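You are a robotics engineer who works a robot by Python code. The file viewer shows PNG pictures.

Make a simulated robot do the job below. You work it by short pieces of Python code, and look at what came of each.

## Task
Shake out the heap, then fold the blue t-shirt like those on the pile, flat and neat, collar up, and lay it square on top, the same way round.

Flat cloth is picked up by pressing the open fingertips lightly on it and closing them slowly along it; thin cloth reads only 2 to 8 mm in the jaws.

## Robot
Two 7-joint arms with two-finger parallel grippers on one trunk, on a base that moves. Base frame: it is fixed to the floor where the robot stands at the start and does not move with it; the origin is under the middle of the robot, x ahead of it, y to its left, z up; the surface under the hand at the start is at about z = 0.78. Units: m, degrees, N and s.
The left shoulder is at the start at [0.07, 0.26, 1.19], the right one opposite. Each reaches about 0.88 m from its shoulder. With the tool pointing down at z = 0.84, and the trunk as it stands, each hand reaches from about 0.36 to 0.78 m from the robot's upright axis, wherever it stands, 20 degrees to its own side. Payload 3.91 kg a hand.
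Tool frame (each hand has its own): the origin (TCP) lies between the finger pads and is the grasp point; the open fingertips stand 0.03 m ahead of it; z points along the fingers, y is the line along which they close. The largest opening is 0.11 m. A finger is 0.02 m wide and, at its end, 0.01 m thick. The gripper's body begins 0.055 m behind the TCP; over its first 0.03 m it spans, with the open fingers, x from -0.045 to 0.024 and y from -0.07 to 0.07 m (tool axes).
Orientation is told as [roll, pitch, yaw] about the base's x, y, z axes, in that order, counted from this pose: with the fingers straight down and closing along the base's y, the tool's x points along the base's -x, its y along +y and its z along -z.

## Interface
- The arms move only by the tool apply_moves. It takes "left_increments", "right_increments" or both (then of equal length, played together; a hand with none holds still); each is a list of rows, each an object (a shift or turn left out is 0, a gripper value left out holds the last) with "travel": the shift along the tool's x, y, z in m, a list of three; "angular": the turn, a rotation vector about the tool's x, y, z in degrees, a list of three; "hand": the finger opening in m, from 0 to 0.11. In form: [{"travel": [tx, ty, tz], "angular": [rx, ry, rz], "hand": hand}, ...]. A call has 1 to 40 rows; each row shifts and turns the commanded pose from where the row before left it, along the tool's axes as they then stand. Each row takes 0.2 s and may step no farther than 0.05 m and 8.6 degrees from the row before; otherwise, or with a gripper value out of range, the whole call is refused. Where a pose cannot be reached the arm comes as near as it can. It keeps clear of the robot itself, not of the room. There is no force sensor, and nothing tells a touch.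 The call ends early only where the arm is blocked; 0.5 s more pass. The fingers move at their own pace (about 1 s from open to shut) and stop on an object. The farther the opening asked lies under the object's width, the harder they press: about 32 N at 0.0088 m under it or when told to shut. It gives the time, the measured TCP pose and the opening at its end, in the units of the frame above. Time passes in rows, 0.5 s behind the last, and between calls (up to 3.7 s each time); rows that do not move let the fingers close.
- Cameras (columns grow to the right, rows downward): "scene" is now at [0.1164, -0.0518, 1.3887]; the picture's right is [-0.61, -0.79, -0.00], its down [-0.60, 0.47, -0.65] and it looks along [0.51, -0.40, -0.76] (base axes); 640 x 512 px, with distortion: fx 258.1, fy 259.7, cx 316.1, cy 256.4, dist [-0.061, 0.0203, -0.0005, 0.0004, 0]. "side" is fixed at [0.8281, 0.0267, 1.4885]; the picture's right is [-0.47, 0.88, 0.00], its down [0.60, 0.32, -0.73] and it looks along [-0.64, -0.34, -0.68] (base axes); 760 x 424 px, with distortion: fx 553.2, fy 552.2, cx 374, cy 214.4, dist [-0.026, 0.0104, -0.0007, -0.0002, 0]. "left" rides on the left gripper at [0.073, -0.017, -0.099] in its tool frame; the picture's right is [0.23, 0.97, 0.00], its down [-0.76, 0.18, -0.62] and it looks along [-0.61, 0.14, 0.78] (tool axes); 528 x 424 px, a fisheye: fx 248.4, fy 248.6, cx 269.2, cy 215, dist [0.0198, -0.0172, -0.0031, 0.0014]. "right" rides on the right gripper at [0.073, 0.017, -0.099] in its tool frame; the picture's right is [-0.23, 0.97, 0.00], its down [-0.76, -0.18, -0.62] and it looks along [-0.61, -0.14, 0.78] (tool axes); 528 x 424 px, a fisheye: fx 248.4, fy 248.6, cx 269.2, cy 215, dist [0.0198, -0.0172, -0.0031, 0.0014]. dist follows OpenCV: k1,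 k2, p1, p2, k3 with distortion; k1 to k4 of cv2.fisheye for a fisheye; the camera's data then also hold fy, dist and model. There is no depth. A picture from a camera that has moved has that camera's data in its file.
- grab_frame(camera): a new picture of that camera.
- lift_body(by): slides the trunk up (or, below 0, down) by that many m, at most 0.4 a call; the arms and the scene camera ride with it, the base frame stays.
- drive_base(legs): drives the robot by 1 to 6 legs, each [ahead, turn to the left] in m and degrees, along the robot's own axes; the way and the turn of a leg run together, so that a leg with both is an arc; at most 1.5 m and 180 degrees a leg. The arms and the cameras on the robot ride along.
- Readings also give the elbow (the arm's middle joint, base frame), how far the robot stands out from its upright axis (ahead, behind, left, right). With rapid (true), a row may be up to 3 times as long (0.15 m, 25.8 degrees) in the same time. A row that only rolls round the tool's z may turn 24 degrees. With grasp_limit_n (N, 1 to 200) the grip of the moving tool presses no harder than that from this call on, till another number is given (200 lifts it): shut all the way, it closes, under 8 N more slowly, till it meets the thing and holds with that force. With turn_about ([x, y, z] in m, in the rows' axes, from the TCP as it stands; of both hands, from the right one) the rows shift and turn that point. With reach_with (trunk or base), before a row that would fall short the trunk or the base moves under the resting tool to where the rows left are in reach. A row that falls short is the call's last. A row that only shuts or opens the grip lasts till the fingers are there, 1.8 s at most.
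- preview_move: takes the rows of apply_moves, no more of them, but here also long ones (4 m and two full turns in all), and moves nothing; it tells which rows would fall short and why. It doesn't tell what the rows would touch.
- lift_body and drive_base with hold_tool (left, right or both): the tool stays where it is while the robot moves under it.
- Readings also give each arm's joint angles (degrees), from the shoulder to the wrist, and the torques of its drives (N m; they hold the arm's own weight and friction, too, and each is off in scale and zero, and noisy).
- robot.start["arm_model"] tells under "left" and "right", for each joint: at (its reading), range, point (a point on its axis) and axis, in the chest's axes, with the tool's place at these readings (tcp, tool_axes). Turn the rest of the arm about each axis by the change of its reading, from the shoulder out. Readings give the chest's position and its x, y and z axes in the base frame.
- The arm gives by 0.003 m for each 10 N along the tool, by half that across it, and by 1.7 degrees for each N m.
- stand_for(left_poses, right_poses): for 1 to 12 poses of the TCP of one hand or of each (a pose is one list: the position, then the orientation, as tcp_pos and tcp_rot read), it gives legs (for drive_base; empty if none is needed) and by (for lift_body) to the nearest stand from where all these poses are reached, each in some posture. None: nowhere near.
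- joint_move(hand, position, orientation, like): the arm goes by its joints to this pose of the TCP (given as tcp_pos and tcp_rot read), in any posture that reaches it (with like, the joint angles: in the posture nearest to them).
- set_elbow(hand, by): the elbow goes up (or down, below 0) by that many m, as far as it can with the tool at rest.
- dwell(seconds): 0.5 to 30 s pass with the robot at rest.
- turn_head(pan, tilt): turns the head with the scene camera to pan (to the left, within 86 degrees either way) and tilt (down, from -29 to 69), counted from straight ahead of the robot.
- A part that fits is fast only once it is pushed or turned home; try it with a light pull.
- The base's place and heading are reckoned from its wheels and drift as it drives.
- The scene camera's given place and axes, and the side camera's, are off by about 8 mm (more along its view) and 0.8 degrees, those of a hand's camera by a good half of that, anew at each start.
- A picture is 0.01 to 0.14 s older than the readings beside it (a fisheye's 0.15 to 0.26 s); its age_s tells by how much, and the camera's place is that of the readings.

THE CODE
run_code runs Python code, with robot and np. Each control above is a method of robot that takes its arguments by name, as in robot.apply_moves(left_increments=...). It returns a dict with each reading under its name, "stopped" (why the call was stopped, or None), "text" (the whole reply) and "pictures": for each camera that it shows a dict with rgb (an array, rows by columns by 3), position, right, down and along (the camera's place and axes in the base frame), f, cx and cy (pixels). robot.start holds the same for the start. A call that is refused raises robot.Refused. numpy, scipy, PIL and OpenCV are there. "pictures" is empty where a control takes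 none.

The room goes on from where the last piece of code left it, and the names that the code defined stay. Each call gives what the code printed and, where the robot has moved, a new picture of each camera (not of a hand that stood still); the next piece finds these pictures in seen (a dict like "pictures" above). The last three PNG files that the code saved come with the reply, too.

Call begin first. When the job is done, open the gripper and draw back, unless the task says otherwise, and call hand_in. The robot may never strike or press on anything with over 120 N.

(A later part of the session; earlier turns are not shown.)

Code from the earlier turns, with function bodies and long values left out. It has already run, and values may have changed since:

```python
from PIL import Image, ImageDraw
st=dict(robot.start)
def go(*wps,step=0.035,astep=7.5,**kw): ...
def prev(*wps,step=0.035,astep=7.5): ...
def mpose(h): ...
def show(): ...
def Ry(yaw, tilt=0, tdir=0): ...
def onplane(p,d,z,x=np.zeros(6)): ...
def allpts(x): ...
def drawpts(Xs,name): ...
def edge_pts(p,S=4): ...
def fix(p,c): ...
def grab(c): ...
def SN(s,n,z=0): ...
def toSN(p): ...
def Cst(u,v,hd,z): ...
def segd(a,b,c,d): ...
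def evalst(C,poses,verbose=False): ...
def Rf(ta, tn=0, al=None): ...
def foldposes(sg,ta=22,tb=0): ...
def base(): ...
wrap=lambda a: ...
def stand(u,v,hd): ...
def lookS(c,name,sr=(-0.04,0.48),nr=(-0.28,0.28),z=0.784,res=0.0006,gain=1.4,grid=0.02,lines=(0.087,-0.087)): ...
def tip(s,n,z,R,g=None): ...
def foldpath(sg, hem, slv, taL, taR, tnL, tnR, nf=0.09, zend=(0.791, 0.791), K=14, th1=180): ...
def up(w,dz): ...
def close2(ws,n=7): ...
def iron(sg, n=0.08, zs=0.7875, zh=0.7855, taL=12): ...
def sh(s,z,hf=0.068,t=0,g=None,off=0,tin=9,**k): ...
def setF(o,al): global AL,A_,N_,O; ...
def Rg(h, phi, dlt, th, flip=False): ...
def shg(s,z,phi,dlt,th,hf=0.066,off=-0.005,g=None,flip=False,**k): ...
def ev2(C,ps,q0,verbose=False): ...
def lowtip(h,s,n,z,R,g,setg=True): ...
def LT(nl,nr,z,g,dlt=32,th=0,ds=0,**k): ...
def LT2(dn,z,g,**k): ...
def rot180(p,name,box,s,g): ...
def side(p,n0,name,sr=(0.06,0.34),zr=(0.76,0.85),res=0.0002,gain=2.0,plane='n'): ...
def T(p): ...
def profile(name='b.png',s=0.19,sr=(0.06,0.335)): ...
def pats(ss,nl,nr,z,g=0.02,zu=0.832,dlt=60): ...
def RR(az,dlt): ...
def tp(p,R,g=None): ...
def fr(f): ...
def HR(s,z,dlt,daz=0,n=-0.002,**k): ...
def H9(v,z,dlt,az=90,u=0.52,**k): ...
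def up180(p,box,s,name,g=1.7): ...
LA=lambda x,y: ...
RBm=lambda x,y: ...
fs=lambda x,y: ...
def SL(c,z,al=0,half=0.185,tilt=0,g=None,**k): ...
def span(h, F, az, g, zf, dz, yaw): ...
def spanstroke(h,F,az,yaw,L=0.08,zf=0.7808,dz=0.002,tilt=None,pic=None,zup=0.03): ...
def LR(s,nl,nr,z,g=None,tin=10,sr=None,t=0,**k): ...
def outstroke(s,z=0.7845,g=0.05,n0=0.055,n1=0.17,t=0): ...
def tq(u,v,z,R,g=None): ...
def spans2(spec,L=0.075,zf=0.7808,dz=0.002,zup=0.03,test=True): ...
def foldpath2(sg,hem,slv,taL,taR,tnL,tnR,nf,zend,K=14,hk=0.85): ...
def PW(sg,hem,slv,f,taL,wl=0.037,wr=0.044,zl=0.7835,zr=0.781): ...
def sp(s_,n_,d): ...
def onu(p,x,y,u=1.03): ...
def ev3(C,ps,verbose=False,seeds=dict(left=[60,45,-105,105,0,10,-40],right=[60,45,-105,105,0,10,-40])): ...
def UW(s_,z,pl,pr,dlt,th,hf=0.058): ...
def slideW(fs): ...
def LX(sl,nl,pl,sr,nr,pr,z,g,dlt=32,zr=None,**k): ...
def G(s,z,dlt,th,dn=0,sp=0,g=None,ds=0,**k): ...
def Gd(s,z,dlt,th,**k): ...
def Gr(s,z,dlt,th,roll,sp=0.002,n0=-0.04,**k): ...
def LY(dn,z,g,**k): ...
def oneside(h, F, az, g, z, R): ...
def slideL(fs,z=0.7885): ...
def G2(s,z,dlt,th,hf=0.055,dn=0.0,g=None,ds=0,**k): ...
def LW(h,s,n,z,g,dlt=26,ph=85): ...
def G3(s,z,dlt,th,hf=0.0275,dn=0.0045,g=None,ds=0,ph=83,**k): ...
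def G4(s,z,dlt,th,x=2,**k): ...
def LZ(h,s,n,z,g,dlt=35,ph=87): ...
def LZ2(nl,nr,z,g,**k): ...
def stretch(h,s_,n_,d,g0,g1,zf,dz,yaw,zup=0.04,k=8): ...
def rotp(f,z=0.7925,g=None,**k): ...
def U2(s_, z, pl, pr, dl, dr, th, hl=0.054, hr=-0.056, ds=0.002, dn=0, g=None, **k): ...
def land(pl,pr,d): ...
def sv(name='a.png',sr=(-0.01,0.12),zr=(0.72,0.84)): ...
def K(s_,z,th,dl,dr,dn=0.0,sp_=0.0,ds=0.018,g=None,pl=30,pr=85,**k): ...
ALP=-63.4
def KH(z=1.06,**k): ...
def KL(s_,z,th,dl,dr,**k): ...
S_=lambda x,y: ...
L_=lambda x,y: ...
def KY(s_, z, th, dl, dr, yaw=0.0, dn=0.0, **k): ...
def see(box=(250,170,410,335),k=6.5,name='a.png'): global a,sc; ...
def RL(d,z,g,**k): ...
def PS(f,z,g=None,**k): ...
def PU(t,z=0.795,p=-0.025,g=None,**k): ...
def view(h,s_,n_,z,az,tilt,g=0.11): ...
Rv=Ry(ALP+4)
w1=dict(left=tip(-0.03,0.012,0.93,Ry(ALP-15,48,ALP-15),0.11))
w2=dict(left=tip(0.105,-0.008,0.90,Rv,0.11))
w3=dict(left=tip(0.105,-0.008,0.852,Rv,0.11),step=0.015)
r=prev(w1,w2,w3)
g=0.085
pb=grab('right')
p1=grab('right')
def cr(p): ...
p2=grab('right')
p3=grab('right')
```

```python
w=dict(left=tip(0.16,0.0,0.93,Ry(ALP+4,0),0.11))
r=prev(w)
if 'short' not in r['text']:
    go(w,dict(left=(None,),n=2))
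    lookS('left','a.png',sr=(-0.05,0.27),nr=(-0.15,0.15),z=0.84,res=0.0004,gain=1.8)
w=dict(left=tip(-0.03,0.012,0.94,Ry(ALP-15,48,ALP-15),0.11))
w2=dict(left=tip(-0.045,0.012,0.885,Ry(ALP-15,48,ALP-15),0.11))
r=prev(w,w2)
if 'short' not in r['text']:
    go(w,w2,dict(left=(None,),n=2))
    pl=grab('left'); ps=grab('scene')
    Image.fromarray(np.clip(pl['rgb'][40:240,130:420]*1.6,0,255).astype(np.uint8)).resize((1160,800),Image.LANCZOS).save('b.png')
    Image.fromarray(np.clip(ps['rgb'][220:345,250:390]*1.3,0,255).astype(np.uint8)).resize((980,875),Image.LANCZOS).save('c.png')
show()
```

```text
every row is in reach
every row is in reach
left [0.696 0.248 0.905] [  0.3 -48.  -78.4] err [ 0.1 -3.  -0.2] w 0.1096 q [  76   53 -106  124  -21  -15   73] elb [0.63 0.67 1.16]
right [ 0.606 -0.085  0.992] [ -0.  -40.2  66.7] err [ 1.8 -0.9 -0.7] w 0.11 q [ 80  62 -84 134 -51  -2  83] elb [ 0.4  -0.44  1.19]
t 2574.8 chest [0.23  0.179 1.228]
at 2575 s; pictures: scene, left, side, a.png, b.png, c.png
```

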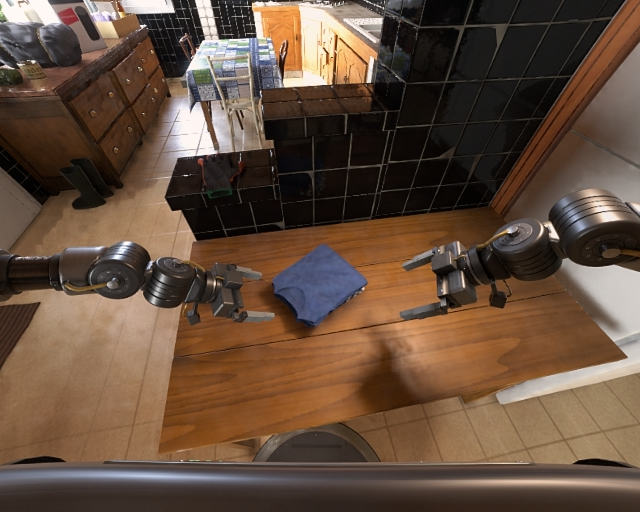

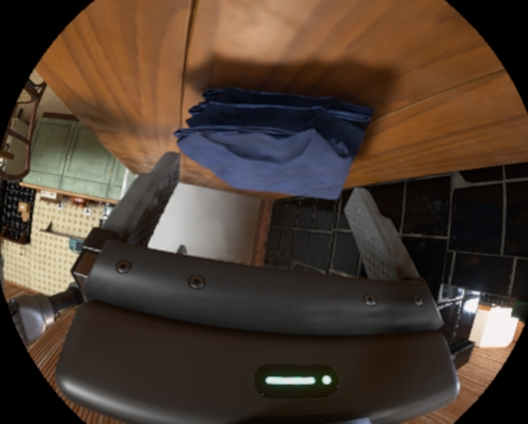

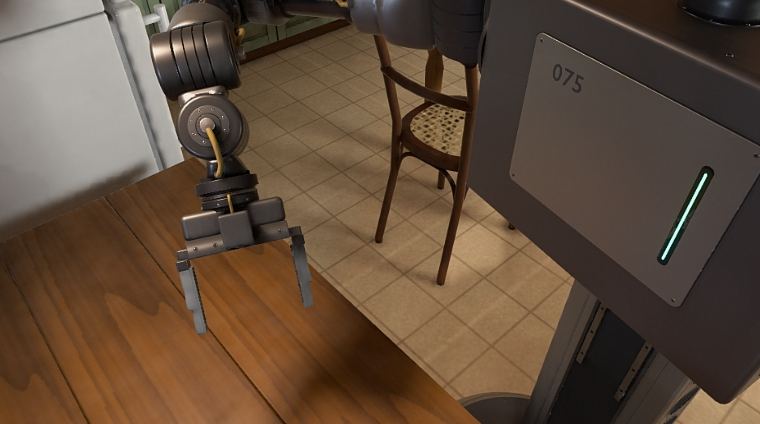

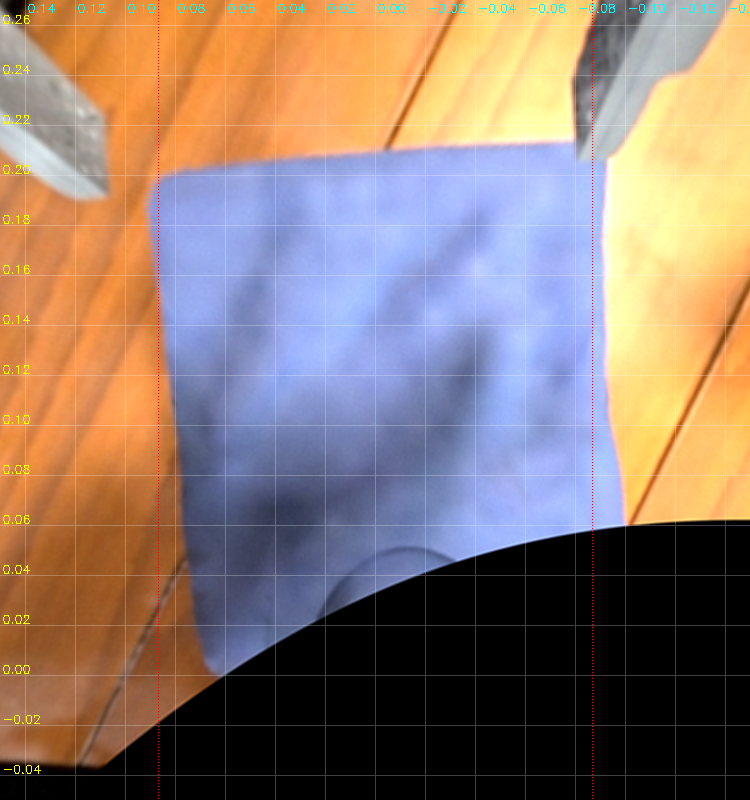

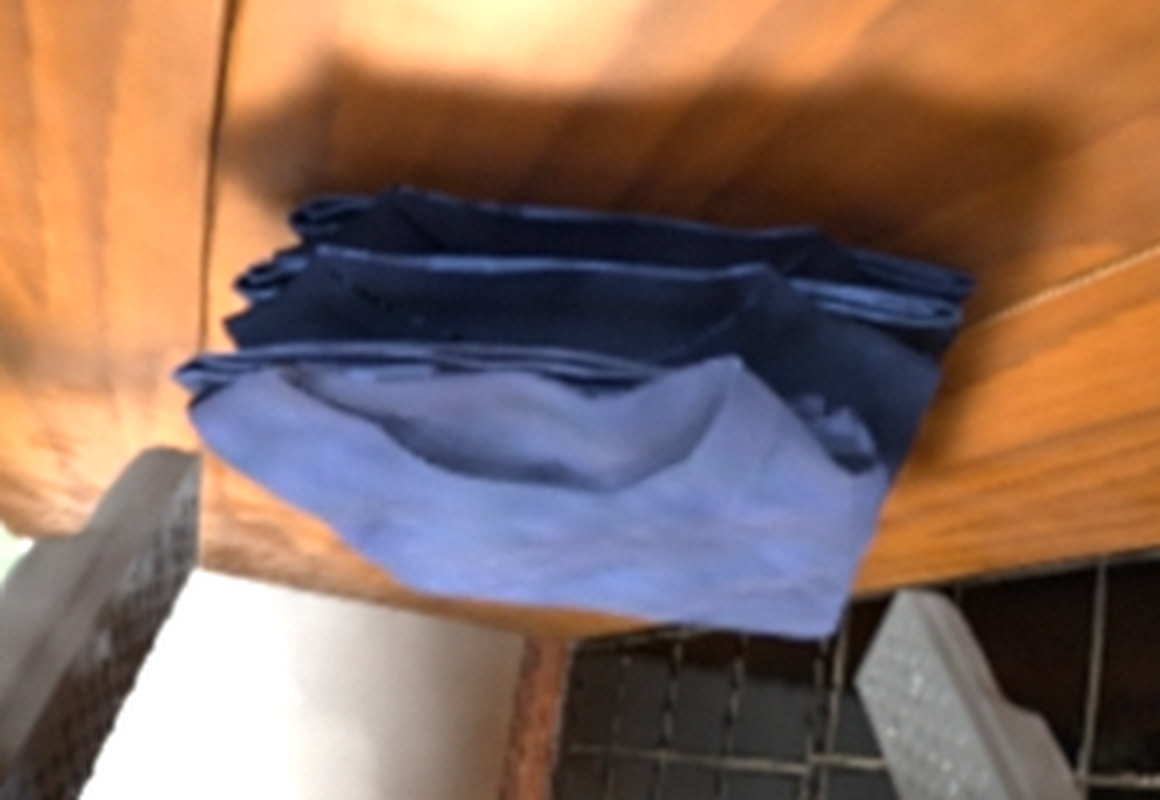

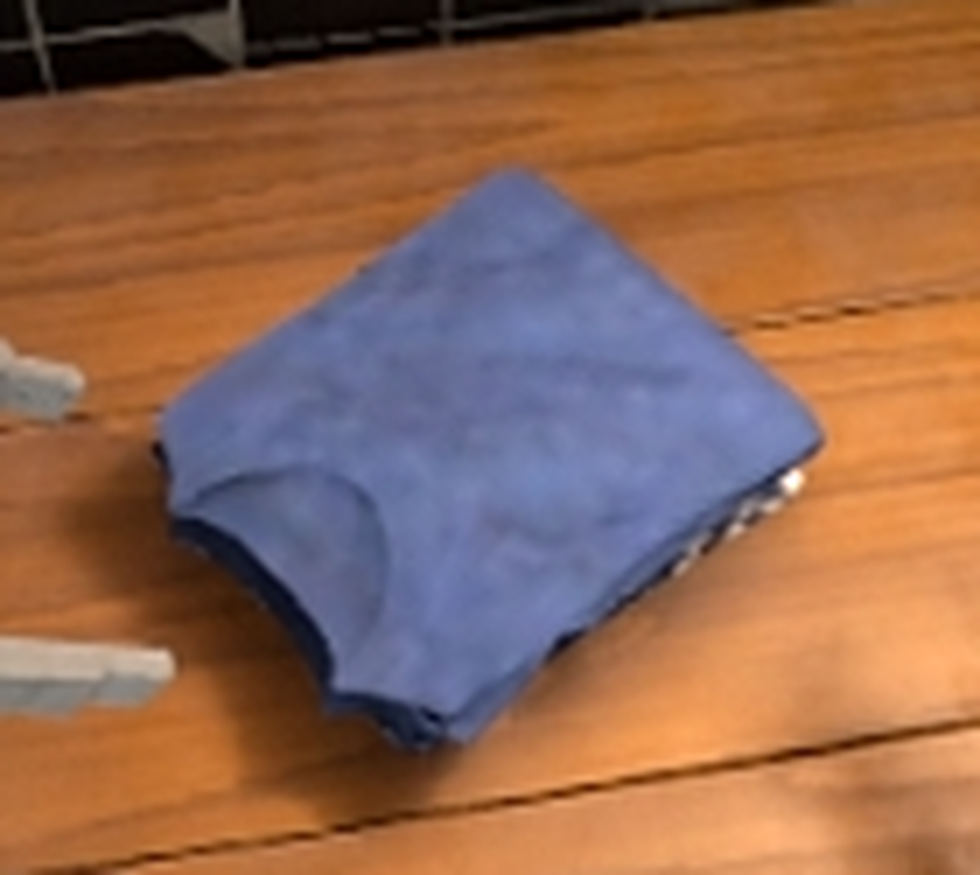

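```python
pL,RL=mpose('left'); pR,RR=mpose('right')
w1=dict(left=(pL+np.array([-0.02,0.04,0.08]),RL,0.11),right=(pR+np.array([-0.01,-0.01,0.04]),RR,0.11))
w2=dict(left=(pL+np.array([-0.08,0.12,0.13]),RL,0.11),right=(pR+np.array([-0.02,-0.05,0.06]),RR,0.11))
r=prev(w1,w2)
if 'short' not in r['text']:
    go(w1,w2,dict(left=(None,),right=(None,),n=2),step=0.025)
show()
robot.dwell(seconds=4)
ps=grab('scene')
Image.fromarray(np.clip(ps['rgb'][220:345,250:390]*1.3,0,255).astype(np.uint8)).resize((980,875),Image.LANCZOS).save('c.png')
```

```text
left hand would fall short: row 6, 7 (row 6: joint 4 at its end (1 is at the shoulder); short by 0.008 m and 0.0 degrees; the last pose is in reach with the trunk moved by 0.05 m; with reach_with the robot looks for a place from which the rows are in reach)
left [0.696 0.248 0.905] [  0.3 -48.  -78.4] err [ 0.1 -3.  -0.2] w 0.1096 q [  76   53 -106  124  -21  -15   73] elb [0.63 0.67 1.16]
right [ 0.606 -0.085  0.992] [ -0.  -40.2  66.7] err [ 1.8 -0.9 -0.7] w 0.11 q [ 80  62 -84 134 -51  -2  83] elb [ 0.4  -0.44  1.19]
t 2574.8 chest [0.23  0.179 1.228]
at 2579 s; pictures: scene, side, c.png
```

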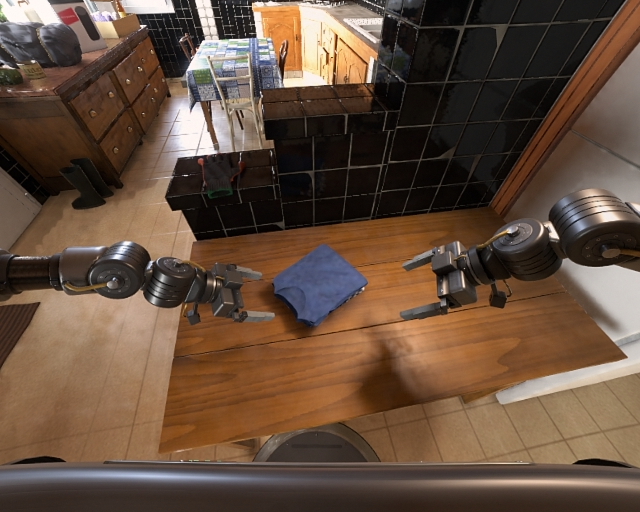

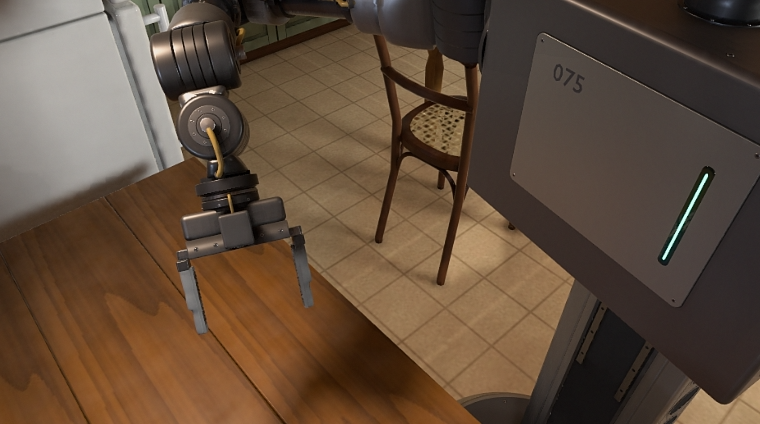

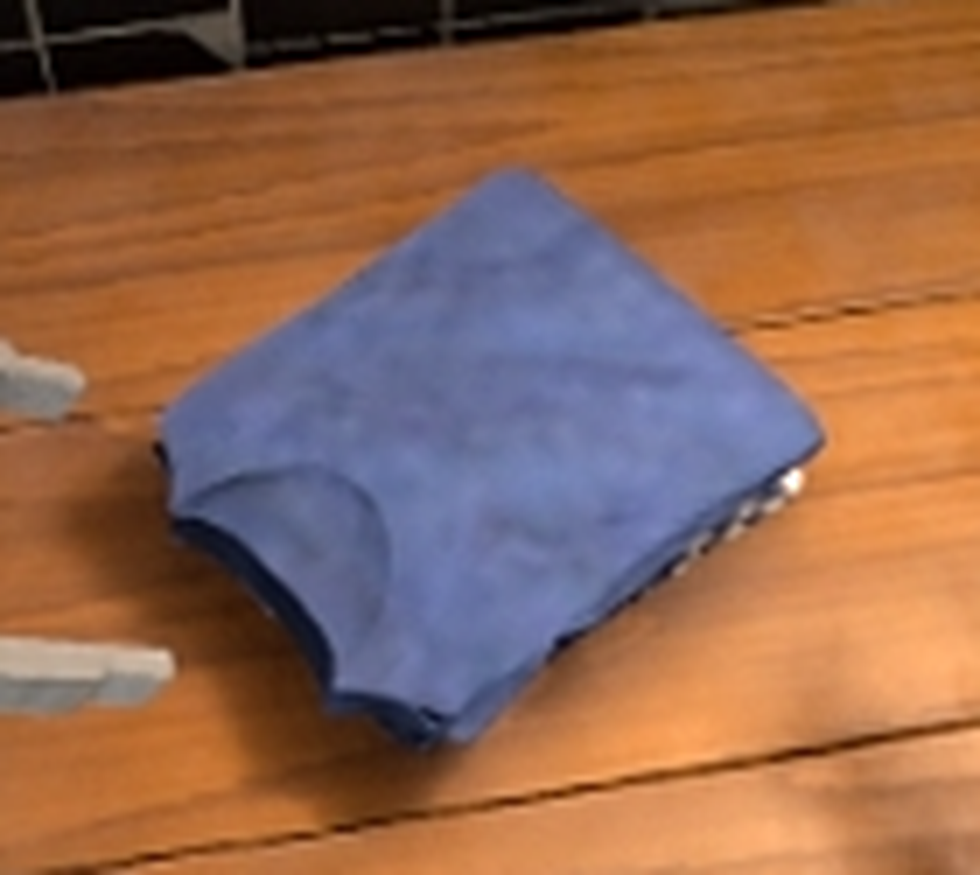

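```python
RL2=Ry(ALP+15,25,ALP+15)
w1=dict(left=(pL+np.array([0,0.02,0.06]),RL,0.11),right=(pR+np.array([0,-0.01,0.02]),RR,0.11))
w2=dict(left=(pL+np.array([-0.02,0.12,0.11]),RL2,0.11),right=(pR+np.array([0.0,-0.04,0.04]),RR,0.11))
r=prev(w1,w2)
if 'short' not in r['text']:
    go(w1,w2,dict(left=(None,),right=(None,),n=2),step=0.025)
show()
robot.dwell(seconds=3)
ps=grab('scene')
Image.fromarray(np.clip(ps['rgb'][220:345,250:390]*1.3,0,255).astype(np.uint8)).resize((980,875),Image.LANCZOS).save('c.png')
```

```text
every row is in reach
left [0.675 0.368 1.017] [ -0.3 -25.  -48.3] err [-1.1 -0.4  1.8] w 0.1096 q [ 133   45 -146  144  -36  -17  132] elb [0.6  0.64 1.4 ]
right [ 0.605 -0.125  1.032] [ -0.1 -40.2  66.8] err [-1.   0.4  0. ] w 0.11 q [ 85  68 -80 132 -55   9  82] elb [ 0.37 -0.45  1.22]
t 2581.3 chest [0.23  0.18  1.228]
at 2584 s; pictures: scene, right, left, side, c.png
```

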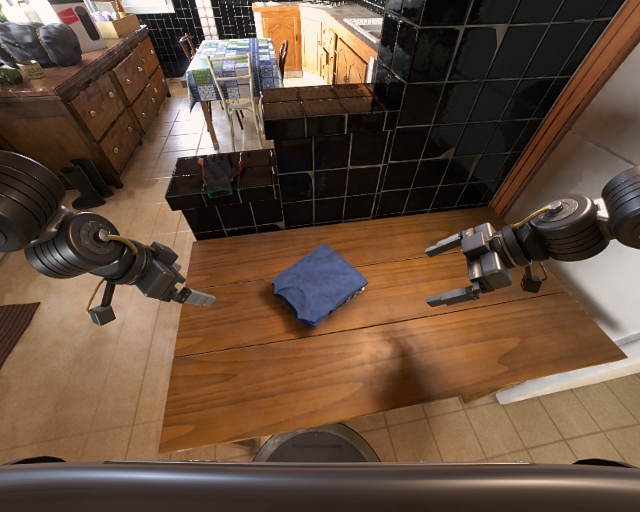

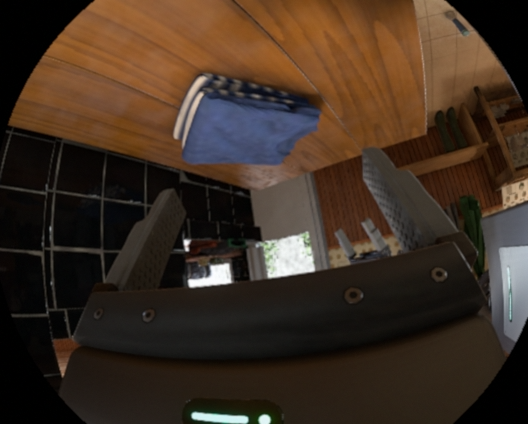

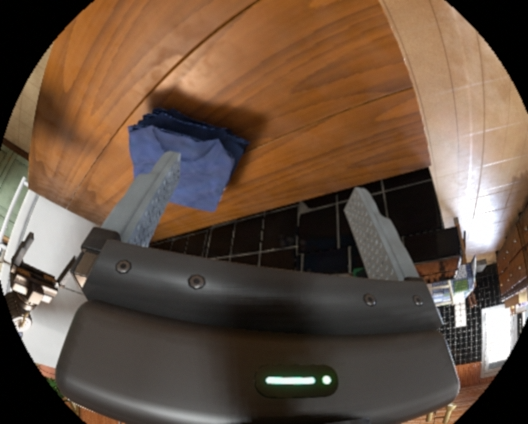

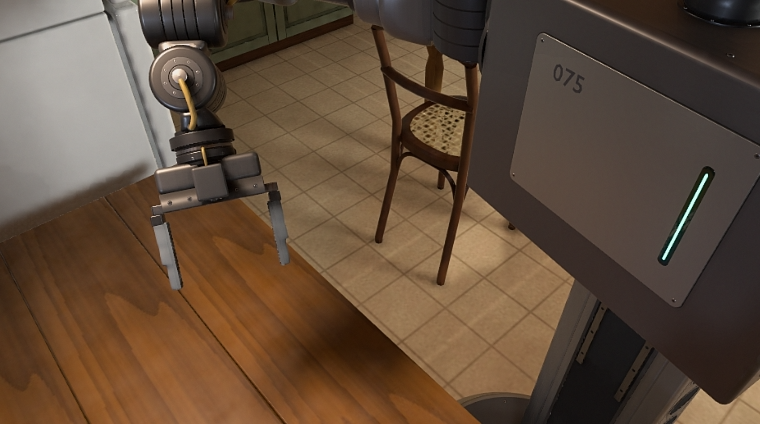

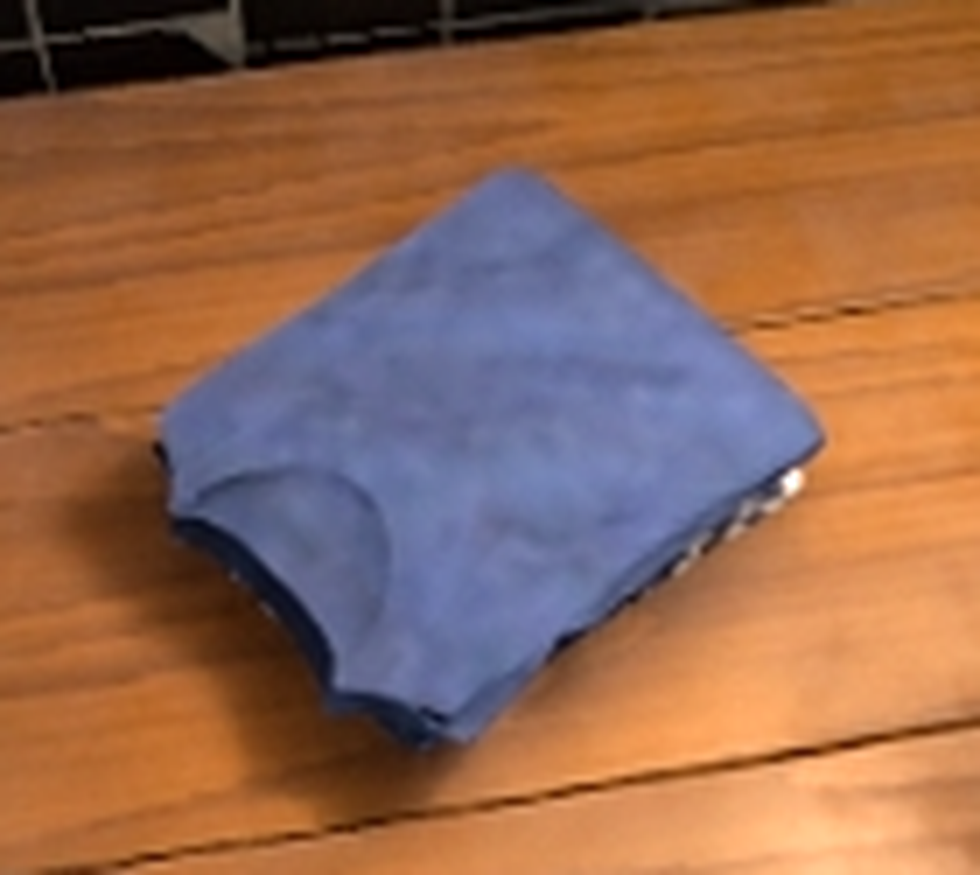

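Request:
hand_in()

```text
Handed in.
```

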